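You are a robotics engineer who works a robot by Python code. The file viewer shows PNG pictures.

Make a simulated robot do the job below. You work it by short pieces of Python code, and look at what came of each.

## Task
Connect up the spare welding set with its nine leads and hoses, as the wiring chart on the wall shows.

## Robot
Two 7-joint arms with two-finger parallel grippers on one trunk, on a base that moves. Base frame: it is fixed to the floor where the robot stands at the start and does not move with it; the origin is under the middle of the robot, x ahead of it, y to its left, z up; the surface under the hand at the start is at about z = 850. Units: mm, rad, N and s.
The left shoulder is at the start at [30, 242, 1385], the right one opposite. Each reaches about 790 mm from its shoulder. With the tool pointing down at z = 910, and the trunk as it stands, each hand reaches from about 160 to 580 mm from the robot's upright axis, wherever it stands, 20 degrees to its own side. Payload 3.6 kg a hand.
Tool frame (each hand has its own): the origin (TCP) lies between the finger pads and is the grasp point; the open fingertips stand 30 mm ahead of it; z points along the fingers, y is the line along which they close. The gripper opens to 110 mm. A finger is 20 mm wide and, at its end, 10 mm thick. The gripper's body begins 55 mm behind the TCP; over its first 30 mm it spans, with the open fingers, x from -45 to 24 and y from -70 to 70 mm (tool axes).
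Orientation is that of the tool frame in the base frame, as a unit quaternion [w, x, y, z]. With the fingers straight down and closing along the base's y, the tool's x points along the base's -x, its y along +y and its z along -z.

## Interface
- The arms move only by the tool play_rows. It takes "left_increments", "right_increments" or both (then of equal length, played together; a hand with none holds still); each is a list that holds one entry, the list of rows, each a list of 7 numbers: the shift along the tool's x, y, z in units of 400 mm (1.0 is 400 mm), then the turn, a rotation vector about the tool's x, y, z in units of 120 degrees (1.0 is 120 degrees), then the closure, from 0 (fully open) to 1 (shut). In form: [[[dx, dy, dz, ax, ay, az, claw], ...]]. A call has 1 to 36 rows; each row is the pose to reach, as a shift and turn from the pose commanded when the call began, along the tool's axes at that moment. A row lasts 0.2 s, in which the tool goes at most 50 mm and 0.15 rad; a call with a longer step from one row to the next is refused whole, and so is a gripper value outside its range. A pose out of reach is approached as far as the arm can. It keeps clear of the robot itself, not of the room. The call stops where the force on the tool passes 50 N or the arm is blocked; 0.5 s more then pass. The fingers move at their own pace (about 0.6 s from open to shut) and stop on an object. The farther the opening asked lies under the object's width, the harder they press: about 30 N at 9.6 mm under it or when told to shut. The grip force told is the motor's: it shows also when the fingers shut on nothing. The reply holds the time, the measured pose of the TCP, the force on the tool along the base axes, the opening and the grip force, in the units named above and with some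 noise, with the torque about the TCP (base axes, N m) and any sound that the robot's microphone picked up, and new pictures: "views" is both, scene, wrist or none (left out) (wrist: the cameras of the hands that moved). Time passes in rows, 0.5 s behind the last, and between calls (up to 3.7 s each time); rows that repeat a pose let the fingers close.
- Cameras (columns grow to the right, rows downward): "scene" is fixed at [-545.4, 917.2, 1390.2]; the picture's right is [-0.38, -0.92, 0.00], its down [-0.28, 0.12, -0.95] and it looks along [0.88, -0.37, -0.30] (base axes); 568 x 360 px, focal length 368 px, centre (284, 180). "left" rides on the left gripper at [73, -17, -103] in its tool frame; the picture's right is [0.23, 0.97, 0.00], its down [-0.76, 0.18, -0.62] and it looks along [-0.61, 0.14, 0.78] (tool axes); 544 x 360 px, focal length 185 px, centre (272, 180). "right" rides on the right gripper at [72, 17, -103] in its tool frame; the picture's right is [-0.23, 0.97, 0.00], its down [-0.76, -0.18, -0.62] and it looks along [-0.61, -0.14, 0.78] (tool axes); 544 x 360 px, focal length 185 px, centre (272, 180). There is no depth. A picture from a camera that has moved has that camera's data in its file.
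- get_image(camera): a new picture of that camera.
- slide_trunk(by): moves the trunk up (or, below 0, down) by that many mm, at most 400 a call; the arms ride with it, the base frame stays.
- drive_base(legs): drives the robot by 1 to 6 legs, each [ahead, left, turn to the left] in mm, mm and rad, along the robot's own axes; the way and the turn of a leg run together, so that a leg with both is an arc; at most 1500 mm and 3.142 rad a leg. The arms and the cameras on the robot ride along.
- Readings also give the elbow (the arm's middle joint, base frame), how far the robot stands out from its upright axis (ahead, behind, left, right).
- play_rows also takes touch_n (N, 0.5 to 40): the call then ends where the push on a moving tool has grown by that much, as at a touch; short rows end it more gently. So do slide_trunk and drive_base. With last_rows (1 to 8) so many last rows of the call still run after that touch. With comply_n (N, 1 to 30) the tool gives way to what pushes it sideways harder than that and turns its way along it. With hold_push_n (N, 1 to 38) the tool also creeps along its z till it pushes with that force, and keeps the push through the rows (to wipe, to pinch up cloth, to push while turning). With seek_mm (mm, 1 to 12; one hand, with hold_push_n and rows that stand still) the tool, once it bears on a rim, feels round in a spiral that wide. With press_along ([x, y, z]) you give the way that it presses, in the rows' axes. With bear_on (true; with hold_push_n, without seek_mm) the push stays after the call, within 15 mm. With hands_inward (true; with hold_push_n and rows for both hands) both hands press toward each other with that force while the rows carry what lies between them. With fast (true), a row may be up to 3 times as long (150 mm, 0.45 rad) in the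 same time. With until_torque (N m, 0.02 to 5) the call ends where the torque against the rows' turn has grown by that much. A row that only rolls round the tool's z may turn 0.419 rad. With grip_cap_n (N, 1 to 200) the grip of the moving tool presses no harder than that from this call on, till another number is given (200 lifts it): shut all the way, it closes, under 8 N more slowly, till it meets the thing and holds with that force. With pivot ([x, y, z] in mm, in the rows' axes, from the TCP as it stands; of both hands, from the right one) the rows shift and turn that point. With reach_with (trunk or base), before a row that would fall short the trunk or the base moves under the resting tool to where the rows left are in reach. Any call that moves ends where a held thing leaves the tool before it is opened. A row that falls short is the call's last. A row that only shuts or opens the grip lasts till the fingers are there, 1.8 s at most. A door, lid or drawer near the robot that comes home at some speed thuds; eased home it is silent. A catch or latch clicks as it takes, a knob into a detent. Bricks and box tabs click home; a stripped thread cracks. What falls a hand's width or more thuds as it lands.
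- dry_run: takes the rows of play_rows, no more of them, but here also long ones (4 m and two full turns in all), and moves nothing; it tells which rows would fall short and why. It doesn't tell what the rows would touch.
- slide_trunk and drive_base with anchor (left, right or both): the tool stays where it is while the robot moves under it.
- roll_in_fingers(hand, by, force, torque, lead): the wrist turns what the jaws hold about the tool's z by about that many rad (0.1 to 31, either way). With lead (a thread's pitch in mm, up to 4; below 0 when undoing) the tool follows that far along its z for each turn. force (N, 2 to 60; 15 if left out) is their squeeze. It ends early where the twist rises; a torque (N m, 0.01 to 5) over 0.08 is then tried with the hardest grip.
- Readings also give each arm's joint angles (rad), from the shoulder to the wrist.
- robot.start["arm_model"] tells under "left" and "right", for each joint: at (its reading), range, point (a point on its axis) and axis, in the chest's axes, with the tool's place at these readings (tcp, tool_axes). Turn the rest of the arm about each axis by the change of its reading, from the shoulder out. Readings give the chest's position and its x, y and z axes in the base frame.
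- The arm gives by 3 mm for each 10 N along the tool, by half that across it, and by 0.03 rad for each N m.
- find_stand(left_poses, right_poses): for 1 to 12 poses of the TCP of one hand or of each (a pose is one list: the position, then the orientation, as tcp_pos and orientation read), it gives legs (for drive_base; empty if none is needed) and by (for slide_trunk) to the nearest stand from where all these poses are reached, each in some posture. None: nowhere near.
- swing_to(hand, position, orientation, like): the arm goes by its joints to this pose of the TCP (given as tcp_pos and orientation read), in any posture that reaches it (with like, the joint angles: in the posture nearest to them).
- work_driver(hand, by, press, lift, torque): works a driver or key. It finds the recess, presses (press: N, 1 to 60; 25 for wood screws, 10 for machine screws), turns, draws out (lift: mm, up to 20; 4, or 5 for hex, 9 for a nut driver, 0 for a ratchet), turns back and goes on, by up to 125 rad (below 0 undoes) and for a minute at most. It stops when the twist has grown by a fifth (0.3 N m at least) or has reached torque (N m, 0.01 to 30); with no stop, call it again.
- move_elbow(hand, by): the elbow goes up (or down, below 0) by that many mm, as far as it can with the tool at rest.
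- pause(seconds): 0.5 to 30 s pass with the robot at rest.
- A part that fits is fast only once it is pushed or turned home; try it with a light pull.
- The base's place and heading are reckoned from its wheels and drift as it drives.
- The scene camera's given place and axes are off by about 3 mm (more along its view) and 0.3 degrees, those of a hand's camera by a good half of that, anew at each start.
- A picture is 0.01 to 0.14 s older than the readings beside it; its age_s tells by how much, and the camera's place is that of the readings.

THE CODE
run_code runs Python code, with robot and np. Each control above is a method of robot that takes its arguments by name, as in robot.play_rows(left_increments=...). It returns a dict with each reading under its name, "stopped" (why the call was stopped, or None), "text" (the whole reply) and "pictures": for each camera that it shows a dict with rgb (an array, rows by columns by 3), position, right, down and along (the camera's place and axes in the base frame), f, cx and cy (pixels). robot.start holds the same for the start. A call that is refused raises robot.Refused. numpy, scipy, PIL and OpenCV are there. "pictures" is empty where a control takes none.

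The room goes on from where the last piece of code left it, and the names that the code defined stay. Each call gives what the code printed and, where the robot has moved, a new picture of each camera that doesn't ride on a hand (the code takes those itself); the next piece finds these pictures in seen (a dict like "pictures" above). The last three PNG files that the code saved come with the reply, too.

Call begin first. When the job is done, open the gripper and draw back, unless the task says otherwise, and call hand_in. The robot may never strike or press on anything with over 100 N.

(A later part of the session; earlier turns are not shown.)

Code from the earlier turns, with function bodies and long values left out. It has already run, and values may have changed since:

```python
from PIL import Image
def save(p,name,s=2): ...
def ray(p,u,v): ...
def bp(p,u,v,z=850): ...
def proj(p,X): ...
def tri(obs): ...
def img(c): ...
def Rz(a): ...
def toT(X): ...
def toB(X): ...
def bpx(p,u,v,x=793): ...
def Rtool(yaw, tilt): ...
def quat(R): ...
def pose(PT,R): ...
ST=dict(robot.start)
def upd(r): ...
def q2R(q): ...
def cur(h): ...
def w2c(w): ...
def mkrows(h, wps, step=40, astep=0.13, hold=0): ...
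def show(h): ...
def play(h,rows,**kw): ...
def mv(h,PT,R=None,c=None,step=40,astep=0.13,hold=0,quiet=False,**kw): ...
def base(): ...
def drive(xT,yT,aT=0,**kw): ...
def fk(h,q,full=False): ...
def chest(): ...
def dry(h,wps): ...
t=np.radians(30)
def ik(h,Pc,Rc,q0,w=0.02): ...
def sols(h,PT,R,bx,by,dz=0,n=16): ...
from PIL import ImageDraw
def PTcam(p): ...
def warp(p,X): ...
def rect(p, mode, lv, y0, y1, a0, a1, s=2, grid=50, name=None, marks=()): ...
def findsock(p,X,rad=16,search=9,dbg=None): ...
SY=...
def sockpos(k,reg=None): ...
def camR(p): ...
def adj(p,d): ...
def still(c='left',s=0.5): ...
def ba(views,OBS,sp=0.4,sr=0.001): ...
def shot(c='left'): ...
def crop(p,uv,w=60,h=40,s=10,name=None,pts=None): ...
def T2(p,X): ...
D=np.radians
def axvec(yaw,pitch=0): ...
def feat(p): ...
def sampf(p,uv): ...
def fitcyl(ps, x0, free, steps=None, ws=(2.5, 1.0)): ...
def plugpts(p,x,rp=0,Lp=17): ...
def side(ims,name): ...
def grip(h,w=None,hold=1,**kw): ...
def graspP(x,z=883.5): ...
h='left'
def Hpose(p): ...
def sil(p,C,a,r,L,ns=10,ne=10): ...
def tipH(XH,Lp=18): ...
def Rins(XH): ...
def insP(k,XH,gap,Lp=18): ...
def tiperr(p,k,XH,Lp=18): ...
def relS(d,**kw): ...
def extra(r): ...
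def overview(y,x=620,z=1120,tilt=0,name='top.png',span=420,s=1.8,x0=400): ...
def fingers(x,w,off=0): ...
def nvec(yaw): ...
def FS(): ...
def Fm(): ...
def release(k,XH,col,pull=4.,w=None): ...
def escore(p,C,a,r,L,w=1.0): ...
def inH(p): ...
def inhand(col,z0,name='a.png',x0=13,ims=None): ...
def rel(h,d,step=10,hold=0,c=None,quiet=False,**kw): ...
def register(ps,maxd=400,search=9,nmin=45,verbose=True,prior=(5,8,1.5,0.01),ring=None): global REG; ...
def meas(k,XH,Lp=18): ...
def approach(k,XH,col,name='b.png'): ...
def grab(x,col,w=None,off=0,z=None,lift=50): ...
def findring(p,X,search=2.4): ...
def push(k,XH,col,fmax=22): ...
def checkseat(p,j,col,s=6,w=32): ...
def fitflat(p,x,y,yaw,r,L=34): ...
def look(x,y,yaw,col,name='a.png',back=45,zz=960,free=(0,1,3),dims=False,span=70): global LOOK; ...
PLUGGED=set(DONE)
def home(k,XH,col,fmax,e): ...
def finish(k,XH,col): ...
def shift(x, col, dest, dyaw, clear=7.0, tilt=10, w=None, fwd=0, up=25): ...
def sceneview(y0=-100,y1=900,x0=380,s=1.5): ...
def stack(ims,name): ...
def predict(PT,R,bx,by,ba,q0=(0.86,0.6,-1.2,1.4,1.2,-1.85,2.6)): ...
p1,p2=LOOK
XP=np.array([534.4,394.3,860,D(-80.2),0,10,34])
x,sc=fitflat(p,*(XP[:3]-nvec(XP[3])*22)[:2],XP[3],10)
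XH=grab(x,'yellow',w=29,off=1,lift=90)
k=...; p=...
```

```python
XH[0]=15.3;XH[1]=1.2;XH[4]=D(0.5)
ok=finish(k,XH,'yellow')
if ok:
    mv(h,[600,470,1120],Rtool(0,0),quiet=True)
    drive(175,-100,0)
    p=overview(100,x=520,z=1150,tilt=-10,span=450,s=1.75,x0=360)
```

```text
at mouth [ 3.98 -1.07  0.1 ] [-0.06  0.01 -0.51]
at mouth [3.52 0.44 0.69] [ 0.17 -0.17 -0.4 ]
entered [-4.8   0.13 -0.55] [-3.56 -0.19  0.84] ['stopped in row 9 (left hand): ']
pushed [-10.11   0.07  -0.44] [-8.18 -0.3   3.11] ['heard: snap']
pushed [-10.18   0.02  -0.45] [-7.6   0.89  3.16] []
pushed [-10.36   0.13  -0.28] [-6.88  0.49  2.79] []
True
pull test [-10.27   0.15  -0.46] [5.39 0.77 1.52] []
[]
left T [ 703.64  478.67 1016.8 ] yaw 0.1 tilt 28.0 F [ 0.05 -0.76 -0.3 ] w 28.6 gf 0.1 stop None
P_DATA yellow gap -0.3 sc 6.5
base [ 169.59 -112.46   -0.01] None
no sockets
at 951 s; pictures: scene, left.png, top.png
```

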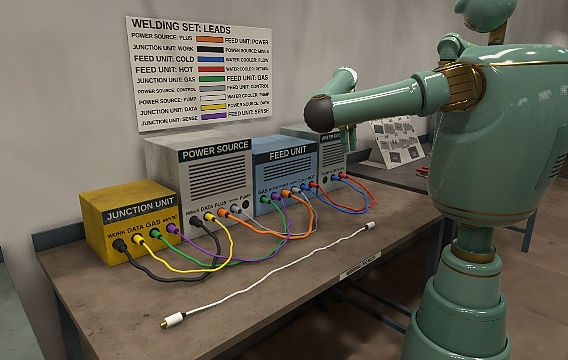

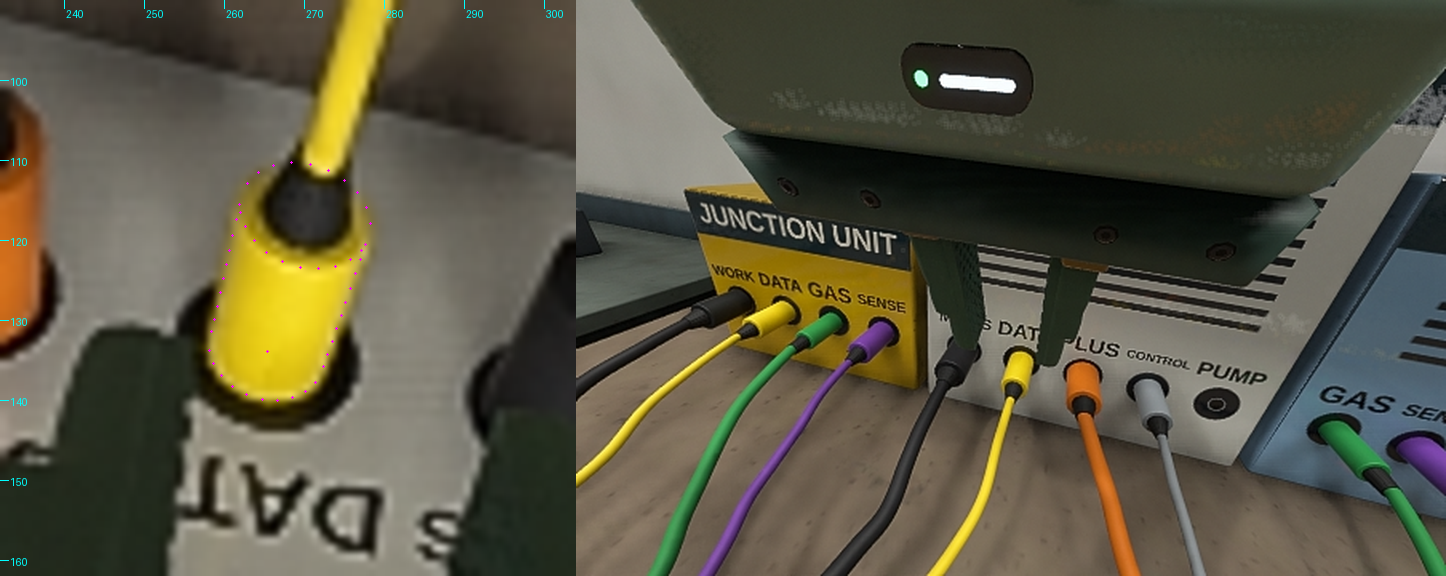

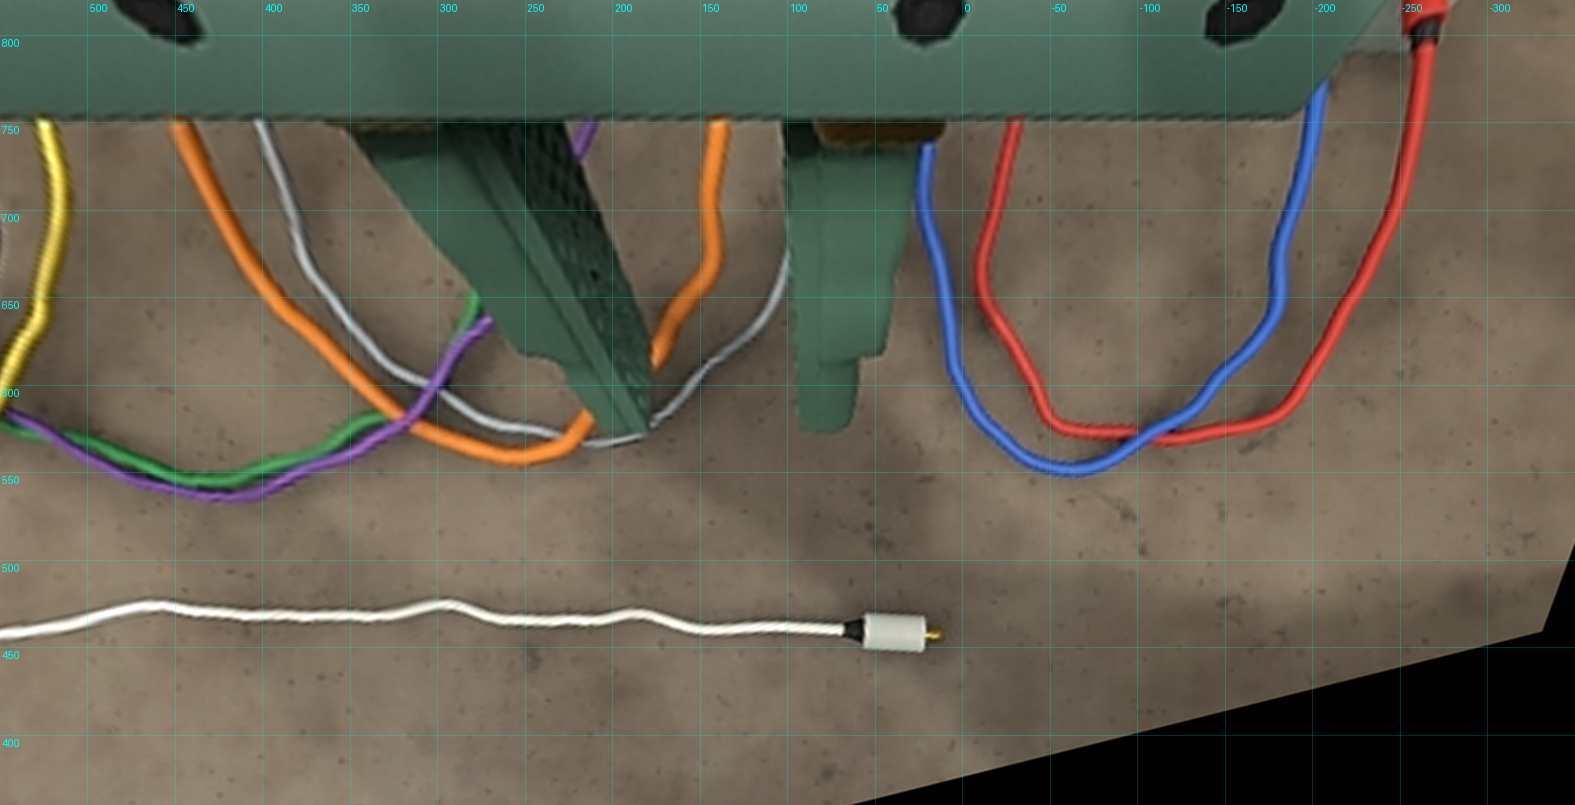

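```python
XP=look(458,39,D(-92),'white')
XH=grab(XP,'white',lift=90)
if XH is not None:
    mv(h,[490,20,1010],Rtool(D(-85),t),quiet=True,step=25)
    r=upd(robot.drive_base(legs=[[0,0,float(D(-20))]]));print(np.array(base()),r['stopped']);show(h)
    mv(h,[510,-220,1080],Rtool(D(-80),t),step=20)
    sceneview(-300,800).save('top.png')
```

```text
plug [458.41  37.3  860.  ] yaw,pitch [-92.85   0.  ] r,L [10. 34.] sc 5.25 flat fit [458.24  37.24 860.  ] -92.6 q [0.049, 0.703, -0.52, 2.082, 1.491, -1.606, -0.466]
left T [458.85  53.71 882.4 ] yaw -92.7 tilt 30.0 F [ 0.09 -0.03  0.2 ] w 19.6 gf 29.9 stop None
z 882.4 882.4 882.9
inhand [ 15.58   1.4  -22.67] 4.28 free [ 16.2    1.4  -22.67] pitch 1.4 4.41 w 19.6
left T [458.63  52.2  971.5 ] yaw -92.7 tilt 30.0 F [-0.65  0.55 -0.3 ] w 19.6 gf 29.9 stop None
inhand [ 15.8    1.4  -22.67] 4.65 free [ 15.98   1.4  -22.67] pitch 0.7 4.70 w 19.6
[ 170.49 -109.6    -0.34] None
left T [ 515.31  -95.7  1011.6 ] yaw -104.6 tilt 30.1 F [-0.55  0.83  0.3 ] w 19.6 gf 30.2 stop None
left T [ 510.59 -220.48 1077.6 ] yaw -80.1 tilt 30.1 F [ 0.07  0.5  -0.7 ] w 19.6 gf 29.7 stop None
at 967 s; pictures: scene, a.png, b.png, top.png
```

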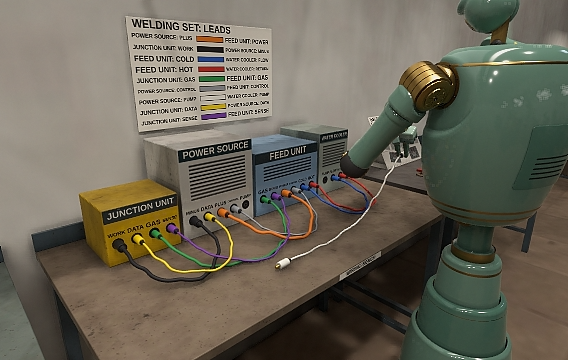

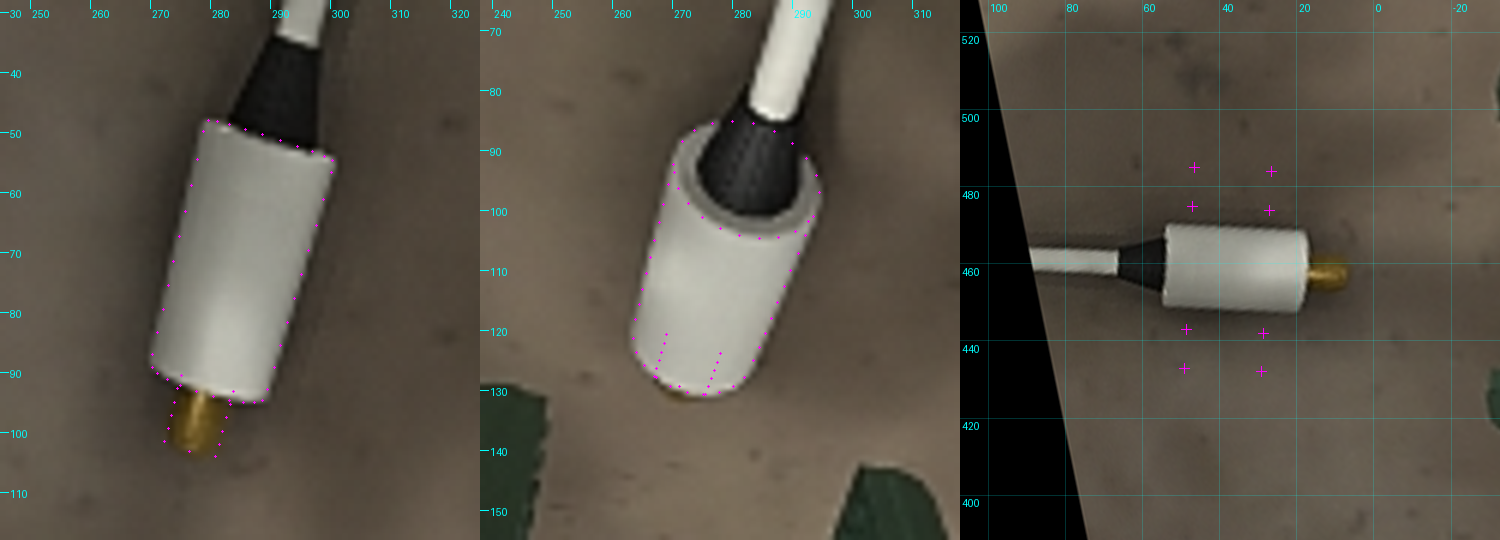

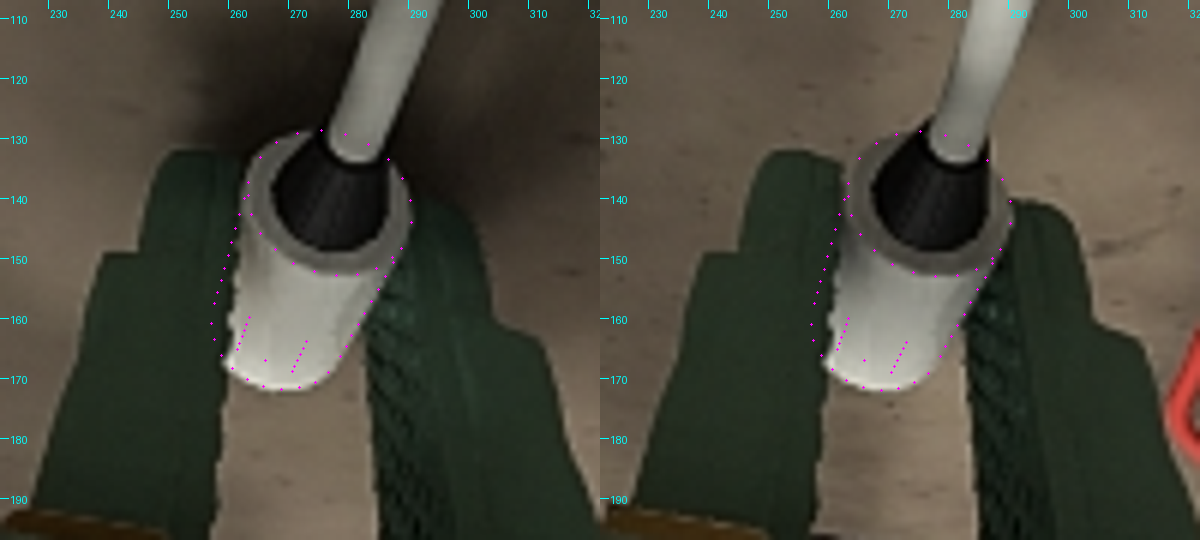

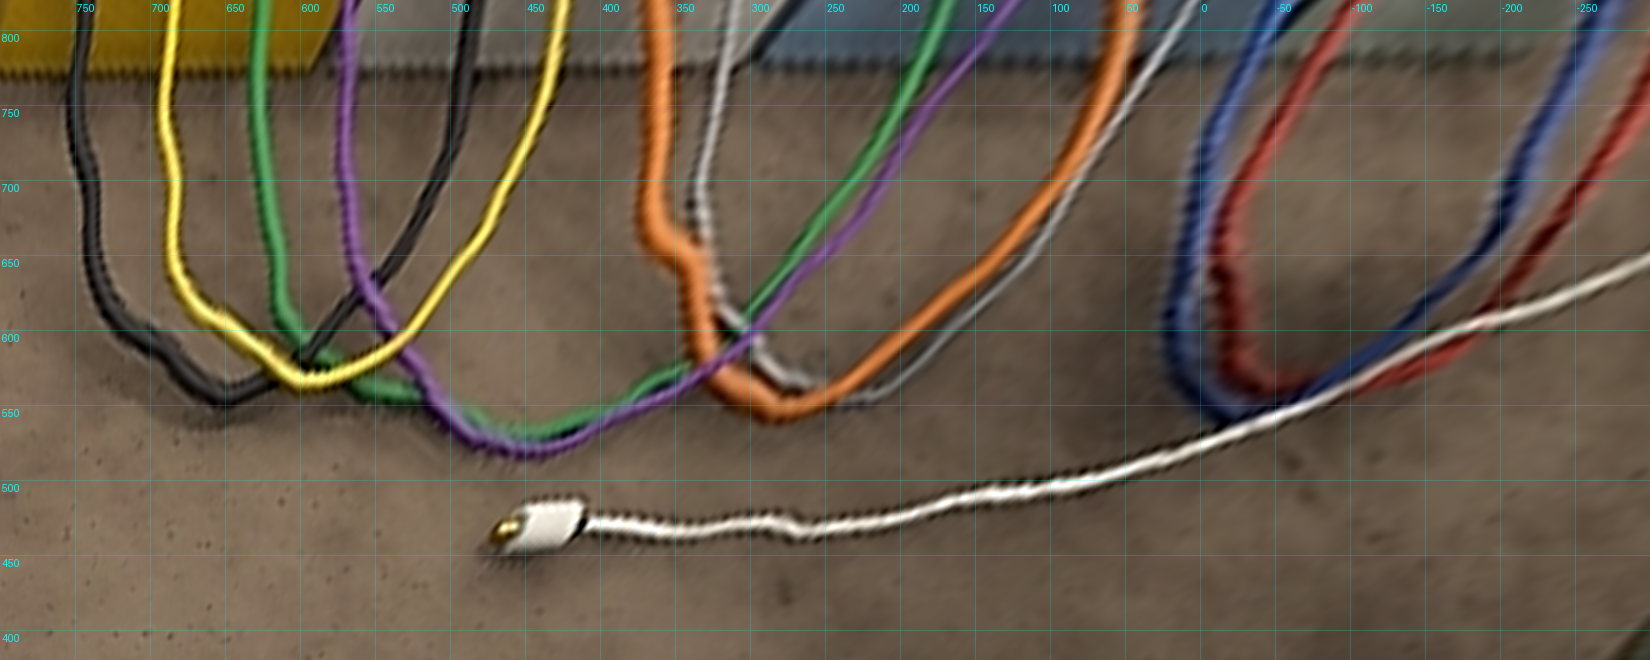

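```python
k='W_PUMP';XH[0]=15.9;XH[4]=D(0.7)
mv(h,[620,-170,1070],Rtool(D(-35),t),quiet=True,step=20)
mv(h,[665,-108,995],Rtool(D(0),t),quiet=True,step=20)
p=approach(k,XH,'white',name='c.png')
```

```text
REG [791.93  -4.84 915.27] yaw 0.49 F_CONTROL:50(0.1,0.0) F_COLD:56(-0.0,-0.0) W_FLOW:54(-0.1,-0.0) W_RETURN:53(0.1,0.1) []
REG [791.27  -5.91 915.23] yaw 0.50 F_COLD:56(-0.1,-0.1) F_HOT:55(-0.2,-0.1) W_FLOW:52(-0.2,0.0) W_RETURN:54(-0.1,0.1) [array([-0.05, -0.01])]
ring [0. 0.] 6.0 26.4 tip [14.8  -0.23 -0.84] [-0.3   0.13]
left T [ 737.26 -111.82  937.6 ] yaw 0.3 tilt 29.4 F [ 0.47 -0.17 -0.4 ] w 19.6 gf 30.1 stop None
inhand now [ 15.61   1.4  -22.67] 2.6 4.45
at 975 s; pictures: scene, c.png
```

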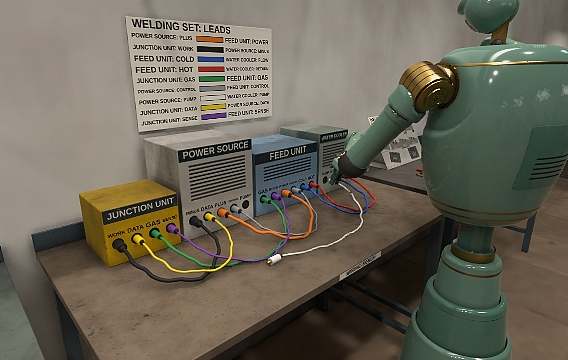

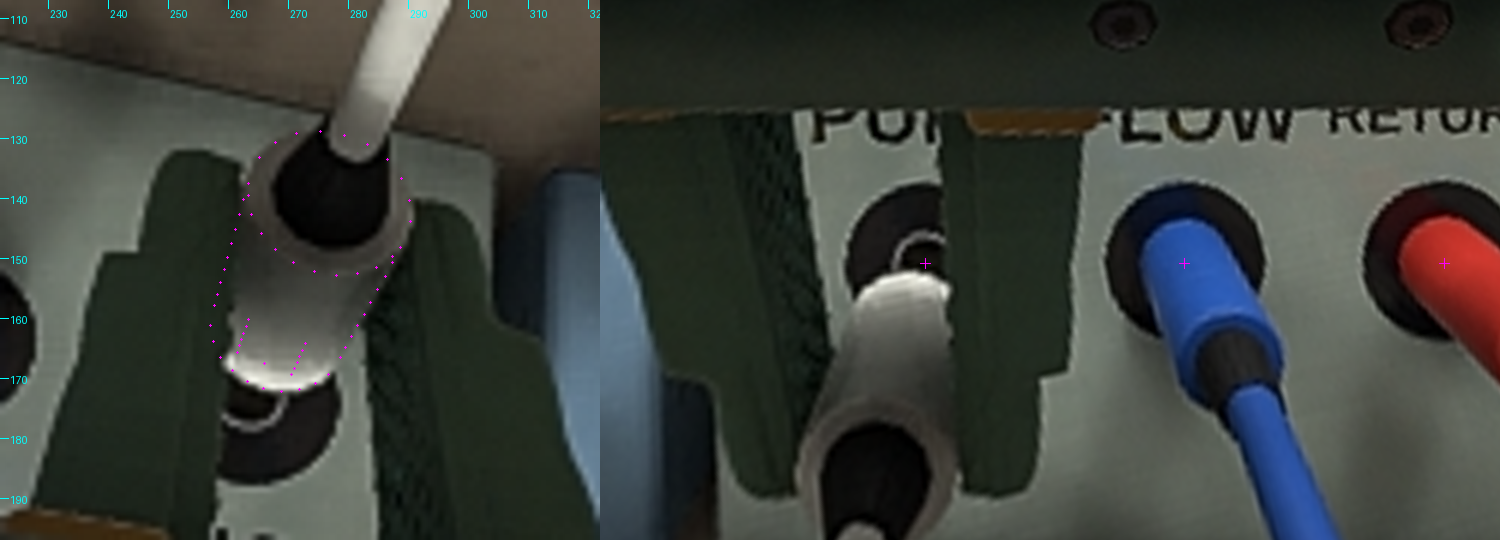

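```python
XH[4]=D(1.2)
ok=finish(k,XH,'white')
if ok:
    mv(h,[620,-50,1120],Rtool(D(-15),0),quiet=True)
    r=upd(robot.drive_base(legs=[[0,0,float(D(20))]]))
    drive(175,20,0)
    p=overview(400,x=520,z=1120,tilt=-8,span=380,s=2,x0=380)
```

```text
at mouth [ 2.74  0.29 -0.05] [-0.04 -0.03 -0.01]
entered [-6.21 -0.02  0.36] [-4.65  1.7   1.12] []
pushed [-12.22  -0.08   0.24] [-19.67   4.15   2.  ] ['heard: snap']
True
pull test [-12.16  -0.11  -0.25] [3.35 1.51 1.06] []
[]
left T [ 699.83 -112.99 1017.4 ] yaw 0.4 tilt 29.2 F [0.17 0.79 0.5 ] w 29.5 gf 0.0 stop None
W_PUMP white gap 0.2 sc 5.7
base [179.56  25.95   0.  ] None
no sockets
at 998 s; pictures: scene, left.png, top.png
```

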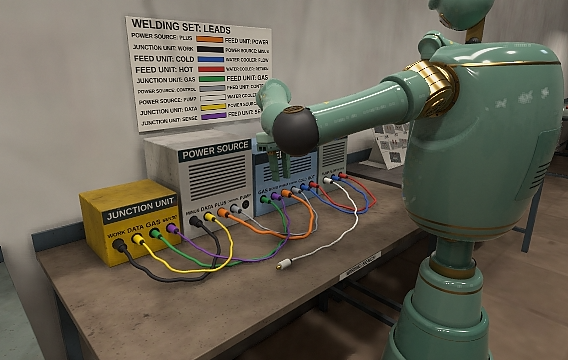

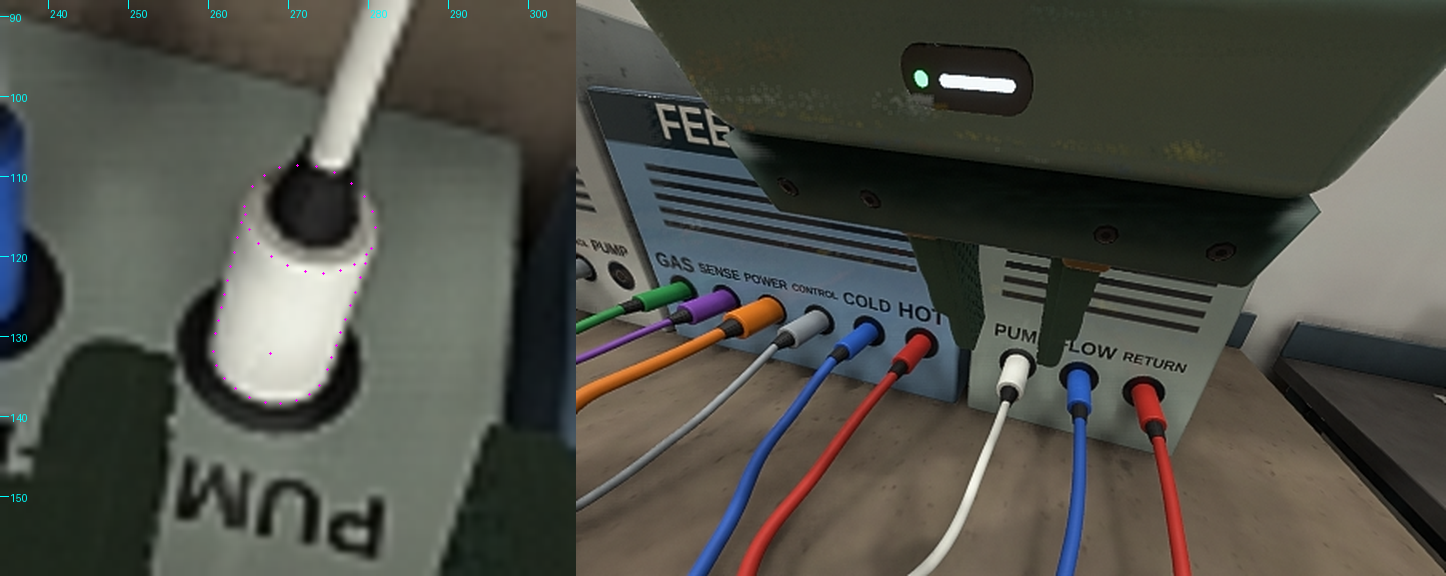

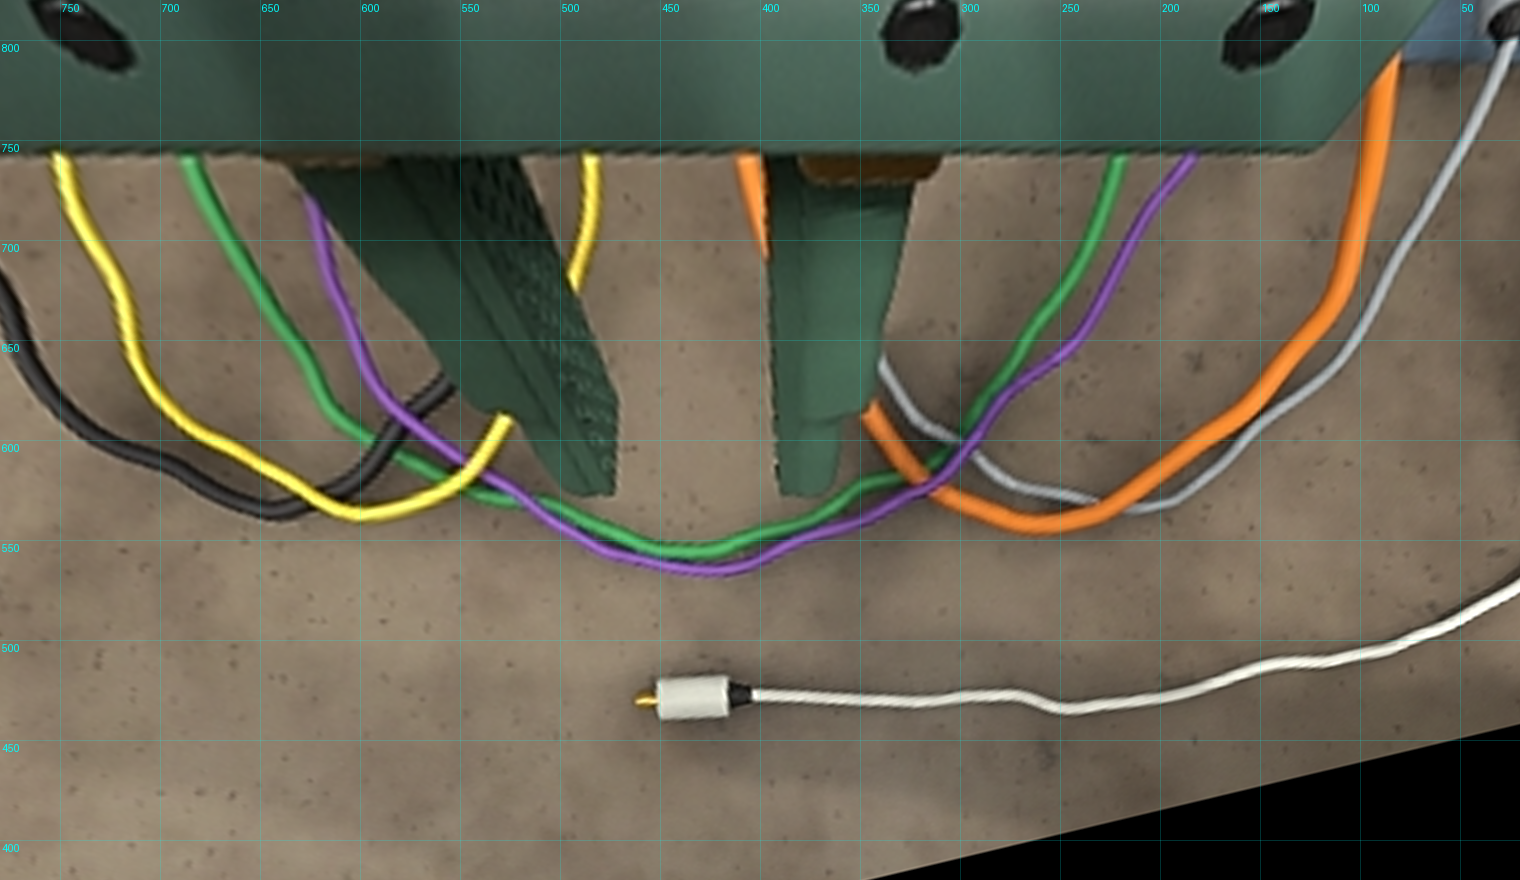

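```python
drive(90,10,D(15))
r=dry(h,[([470,450,1040],Rtool(D(60),0)),([469,479,960],Rtool(D(93),0)),([472,420,925],Rtool(D(93),t)),([472,420,883],Rtool(D(93),t))])
if 'every row' in r['text']:
    mv(h,[470,450,1040],Rtool(D(60),0),quiet=True)
    XP=look(471,434,D(93),'white')
```

```text
base [87.    8.12  0.25] None
8 every row is in reach
plug [472.5  430.35 860.  ] yaw,pitch [92.64  0.  ] r,L [10. 34.] sc 5.20 flat fit [471.83 430.45 860.  ] 92.8 q [0.756, 0.548, -1.038, 1.468, 1.192, -2.196, 2.861]
at 1006 s; pictures: scene, a.png
```

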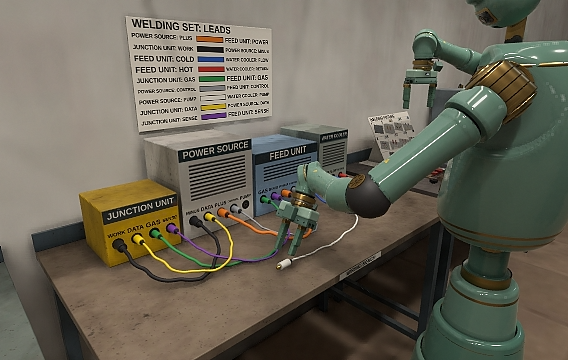

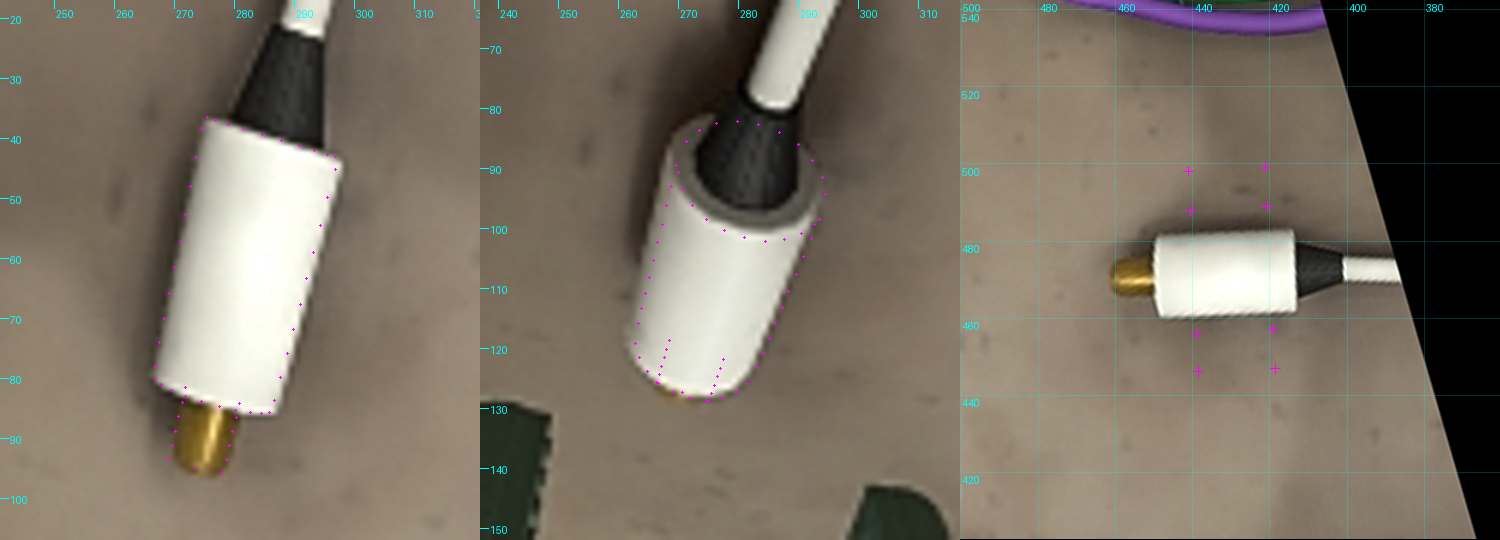

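```python
XP[:3]-=1.0*axvec(XP[3])
XH=grab(XP,'white',lift=90)
if XH is not None:
    k='P_PUMP'
    mv(h,[570,340,1030],Rtool(D(40),t),quiet=True,step=25)
    drive(175,60,0,anchor='left');show(h)
    mv(h,[660,322,995],Rtool(D(0),t),quiet=True,step=25)
    p=approach(k,XH,'white',name='c.png')
```

```text
left T [474.85 414.36 883.1 ] yaw 92.4 tilt 30.3 F [-1.2 -0.1 -0.8] w 19.4 gf 30.3 stop None
z 883.6 883.1 883.6
inhand [ 15.45   1.4  -23.31] 4.72 free [ 15.66   1.4  -23.31] pitch 1.0 4.79 w 19.4
left T [474.97 413.79 973.8 ] yaw 92.5 tilt 30.3 F [-0.68  0.77 -0.4 ] w 19.4 gf 30.1 stop None
inhand [ 15.43   1.4  -23.31] 5.35 free [ 15.63   1.4  -23.31] pitch 1.0 5.40 w 19.4
base [182.97  61.34   0.01] None
left T [ 571.66  344.11 1028.9 ] yaw 40.5 tilt 30.1 F [-0.38  0.13 -1.1 ] w 19.4 gf 29.9 stop None
REG [798.39  -8.85 914.3 ] yaw -0.09 J_SENSE:52(-0.6,-0.3) P_DATA:49(-0.3,-0.1) F_GAS:54(-0.4,-0.1) F_SENSE:49(-0.5,-0.1) [array([-0.08, -0.01])]
REG [797.75  -8.88 913.42] yaw 0.10 F_GAS:53(-0.0,0.1) F_SENSE:49(0.1,0.2) [array([-0.01,  0.05])]
ring [0. 0.] 6.0 28.0 tip [13.91 -0.09 -0.29] [ 0.17 -0.05]
left T [738.93 314.69 938.4 ] yaw 0.2 tilt 30.0 F [-0.3  -0.85  0.3 ] w 19.4 gf 29.9 stop None
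inhand now [ 13.11   1.4  -23.31] 6.4 4.85
at 1026 s; pictures: scene, b.png, c.png
```

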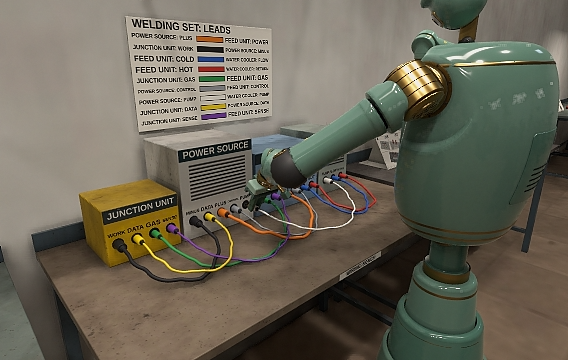

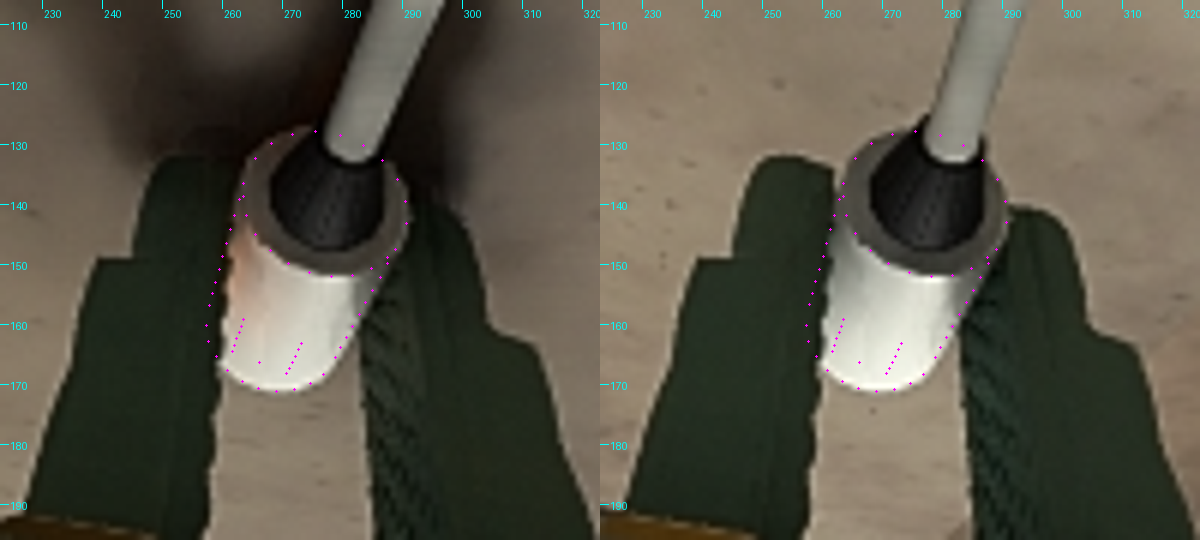

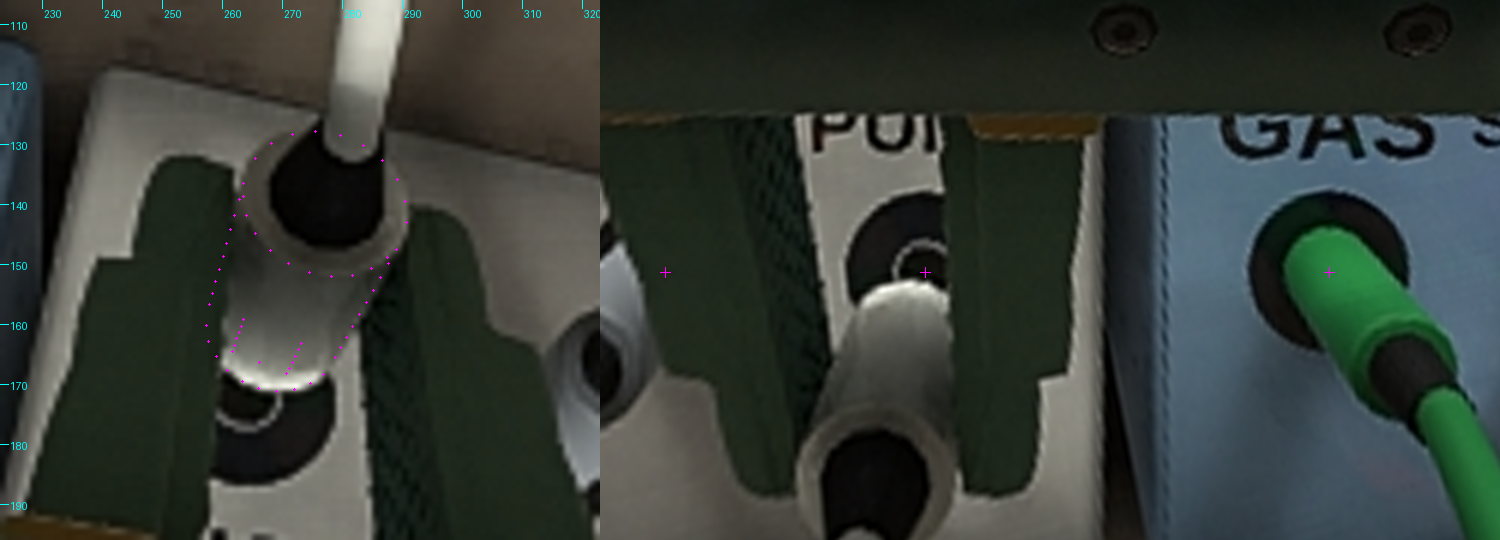

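```python
XH[0]=15.6;XH[4]=D(1.0)
ok=finish(k,XH,'white');print(len(PLUGGED))
```

```text
at mouth [ 3.52 -0.05  0.27] [-0.37  0.37 -0.35]
entered [-6.58 -0.21 -0.24] [-3.29 -2.41 -0.09] []
pushed [-14.44   0.26   0.35] [-15.2   -0.11   2.04] ['heard: snap']
True
pull test [-13.44  -0.25  -0.32] [5.84 0.28 0.15] []
[]
left T [ 702.7   315.74 1015.4 ] yaw 0.3 tilt 30.2 F [0.04 0.41 0.4 ] w 28.6 gf 0.0 stop None
P_PUMP white gap -0.2 sc 5.7
18
at 1042 s; pictures: scene, left.png
```

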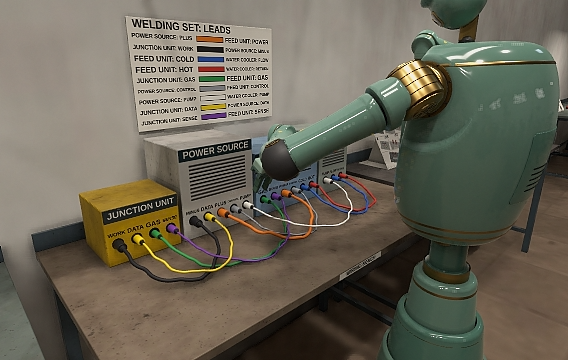

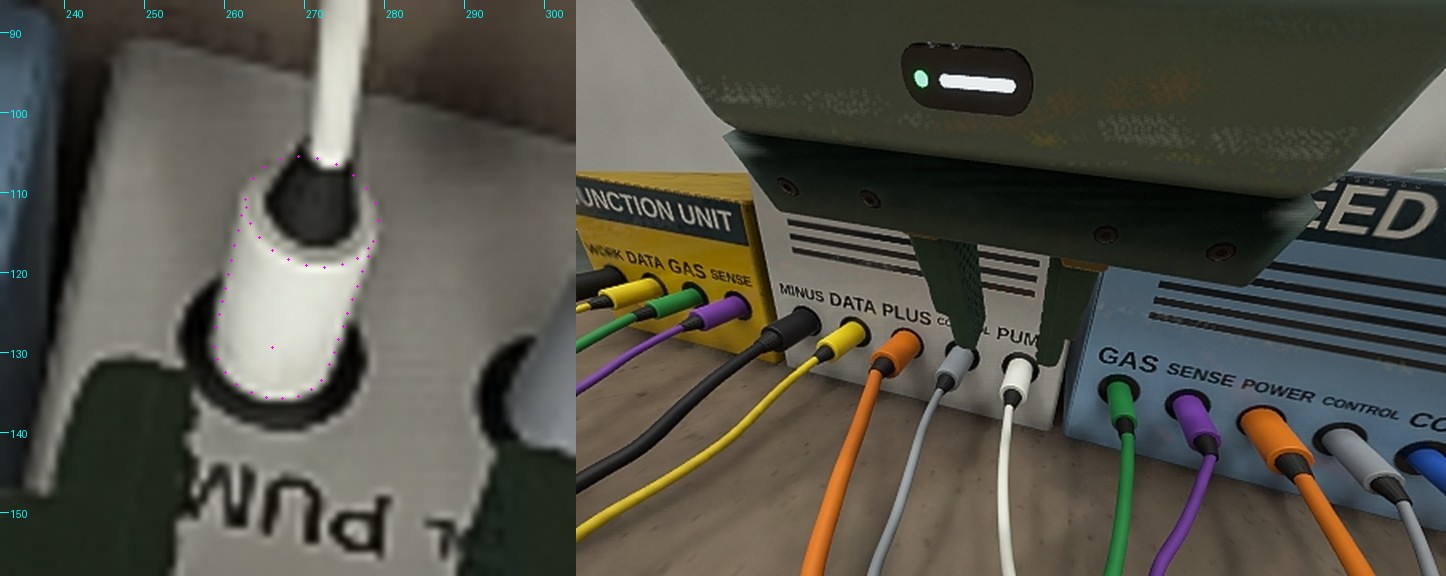

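```python
WIRE=dict(P_PLUS='orange',F_POWER='orange',J_WORK='black',P_MINUS='black',F_COLD='blue',W_FLOW='blue',F_HOT='red',W_RETURN='red',J_GAS='green',F_GAS='green',P_CONTROL='grey',F_CONTROL='grey',P_PUMP='white',W_PUMP='white',J_DATA='yellow',P_DATA='yellow',J_SENSE='purple',F_SENSE='purple')
ims={}
def inspect(y,js):
    mv(h,[690,y,1020],Rtool(0,D(35)),c=0,quiet=True,step=30);p=still();register([p],search=9,nmin=38,prior=(4,8,1.5,0.006))
    for j in js: ims[j]=checkseat(p,j,WIRE[j],5,26)
inspect(195,['F_GAS','F_SENSE','F_POWER'])
inspect(355,['P_PUMP','P_CONTROL'])
drive(175,330,0)
inspect(480,['P_MINUS','P_DATA','P_PLUS'])
inspect(640,['J_SENSE','J_GAS'])
inspect(745,['J_WORK','J_DATA'])
mv(h,[620,560,1200],Rtool(0,D(35)),quiet=True)
mv(h,[680,430,1400],Rtool(0,D(60)));pch=still()
Image.fromarray(pch['rgb'].astype(np.uint8)[::-1,::-1]).resize((1632,1080),Image.LANCZOS).save('chart.png')
```

```text
REG [797.55  -8.03 912.8 ] yaw 0.14 P_PLUS:39(0.1,0.1) P_CONTROL:49(-0.1,0.1) P_PUMP:46(0.1,0.1) F_GAS:55(-0.1,-0.1) F_SENSE:50(-0.1,-0.0) F_POWER:40(-0.1,-0.1) F_CONTROL:49(0.1,0.0) F_COLD:55(0.0,0.0) F_HOT:54(0.0,-0.0) W_PUMP:38(0.1,-0.1) []
F_GAS green gap 0.4 sc 5.5
F_SENSE purple gap -0.2 sc 5.3
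F_POWER orange gap 0.1 sc 5.9
REG [797.88  -8.16 914.01] yaw 0.12 J_SENSE:50(-0.1,-0.1) P_MINUS:47(0.0,-0.0) P_DATA:48(-0.0,0.2) P_PLUS:41(-0.0,-0.0) P_CONTROL:49(0.1,-0.1) P_PUMP:48(0.1,0.1) F_GAS:54(-0.0,-0.0) F_SENSE:50(-0.0,0.0) F_POWER:41(-0.1,-0.0) F_CONTROL:43(0.0,0.1) []
P_PUMP white gap -0.6 sc 5.7
P_CONTROL grey gap 0.2 sc 4.5
base [172.28 342.11  -0.  ] None
REG [799.08  -2.59 914.57] yaw 0.10 J_DATA:49(-0.3,-0.3) J_GAS:56(-0.1,-0.3) J_SENSE:44(0.0,-0.2) P_MINUS:50(0.2,-0.3) P_DATA:49(0.3,-0.1) P_PLUS:42(0.1,-0.2) P_CONTROL:51(0.2,0.1) P_PUMP:49(0.3,0.2) F_GAS:55(-0.0,0.2) F_SENSE:50(-0.2,0.2) []
P_MINUS black gap 1.1 sc 4.3
P_DATA yellow gap -1.1 sc 6.3
P_PLUS orange gap -0.5 sc 5.7
REG [799.74  -2.46 915.27] yaw 0.09 J_DATA:49(-0.2,0.0) J_GAS:54(0.0,-0.1) J_SENSE:49(0.0,0.0) P_MINUS:50(-0.0,-0.1) P_DATA:50(0.1,0.1) P_PLUS:40(0.0,0.0) P_CONTROL:46(-0.0,0.2) []
J_SENSE purple gap 0.1 sc 6.3
J_GAS green gap 0.9 sc 5.8
REG [800.63  -3.2  914.16] yaw 0.11 J_WORK:49(-0.0,-0.0) J_DATA:49(-0.0,0.1) J_GAS:47(-0.0,0.0) J_SENSE:50(0.0,0.0) P_MINUS:45(-0.1,-0.1) P_DATA:40(0.2,-0.1) []
J_WORK black gap 1.1 sc 4.8
J_DATA yellow gap -0.1 sc 6.1
left T [ 680.98  429.95 1399.3 ] yaw -0.2 tilt 59.6 F [ 0.19 -0.07 -0.1 ] w 110.2 gf 0.0 stop None
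at 1060 s; pictures: scene, chart.png
```

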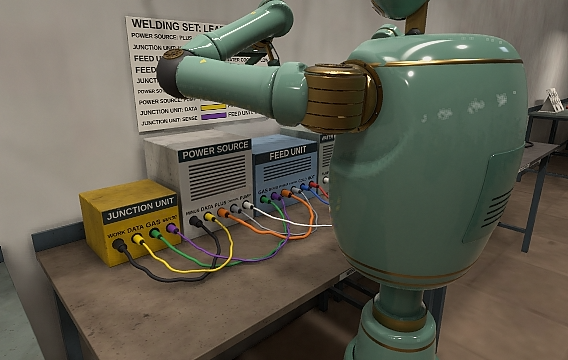

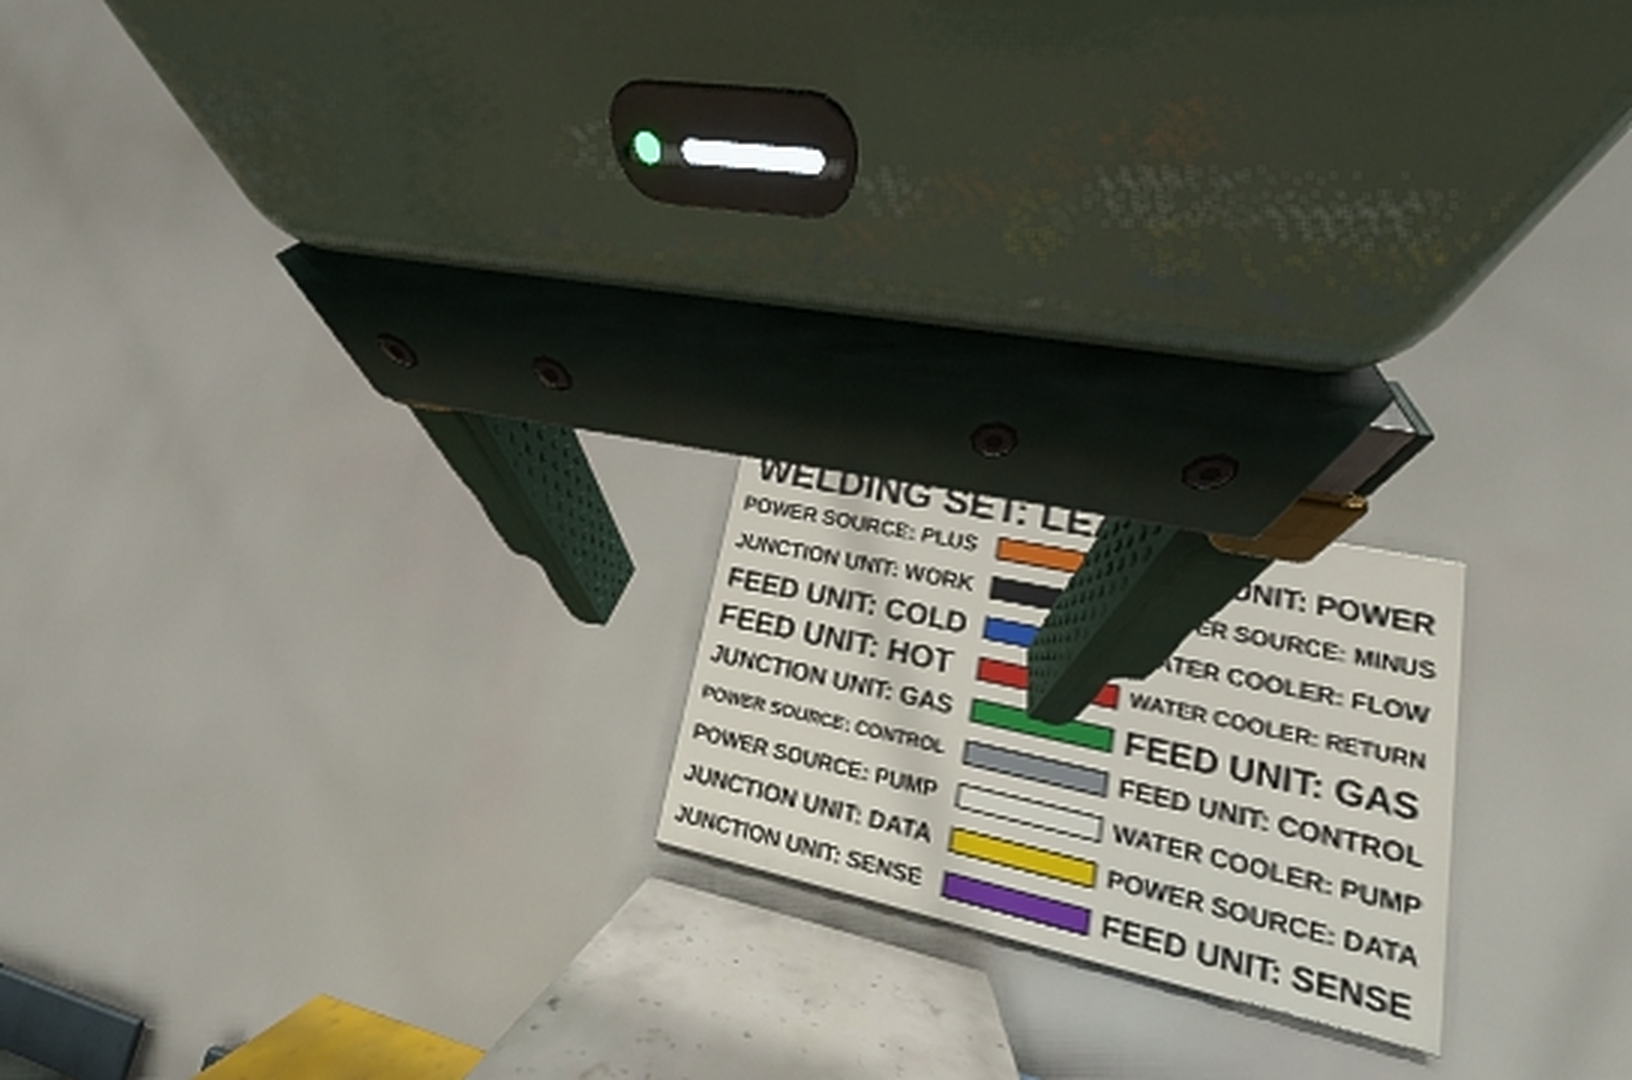

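```python
mv(h,[600,520,1150],Rtool(0,D(25)),quiet=True)
drive(172,-90,0)
r=upd(robot.drive_base(legs=[[0,0,float(D(-12))]]))
inspect(40,['F_CONTROL','F_COLD','F_HOT'])
inspect(-150,['W_PUMP','W_FLOW','W_RETURN'])
L=[]
for j in SY:
    im=ims[j].rotate(180);ImageDraw.Draw(im).text((4,4),j+' '+WIRE[j],fill=(0,255,255));L.append(im)
o=Image.new('RGB',(260*6,260*3))
for i,im in enumerate(L):o.paste(im,(260*(i%6),260*(i//6)))
o.save('a.png')
mv(h,[540,120,1230],Rtool(0,D(10)),c=0,quiet=True)
r=upd(robot.drive_base(legs=[[-130,0,0],[0,0,float(D(12))]]));print(np.array(base()),r['stopped'])
upd(robot.pause(seconds=4));show('left');show('right')
save(img('scene'),'scene.png',3)
```

```text
base [171.81 -98.4   -0.01] None
REG [796.5   -9.2  913.35] yaw 0.19 P_PUMP:48(-0.1,-0.3) F_GAS:56(-0.1,-0.2) F_SENSE:50(-0.1,-0.1) F_POWER:40(-0.0,-0.2) F_CONTROL:49(0.1,0.0) F_COLD:54(0.1,0.0) F_HOT:54(0.1,-0.0) W_PUMP:50(0.1,0.2) W_FLOW:54(0.0,0.2) W_RETURN:56(-0.0,0.1) []
F_CONTROL grey gap -0.5 sc 4.6
F_COLD blue gap 0.0 sc 5.1
F_HOT red gap -0.3 sc 5.7
REG [796.05  -7.87 913.57] yaw 0.16 F_CONTROL:49(-0.0,-0.0) F_COLD:56(-0.0,0.0) F_HOT:47(0.1,-0.1) W_PUMP:49(-0.1,0.1) W_FLOW:54(0.0,0.0) W_RETURN:54(0.0,-0.0) []
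W_PUMP white gap -0.1 sc 5.7
W_FLOW blue gap 0.7 sc 5.4
W_RETURN red gap 0.4 sc 5.8
[ 42.79 -68.2   -0.01] None
left T [ 359.19  218.96 1229.9 ] yaw 11.3 tilt 9.9 F [-0.64 -0.3  -0.5 ] w 110.2 gf 0.0 stop None
right T [ 342.24 -396.91 1271.6 ] yaw -30.4 tilt 0.4 F [ 0.56 -0.52 -0.2 ] w 110.1 gf 0.0 stop None
at 1080 s; pictures: scene, a.png, scene.png
```

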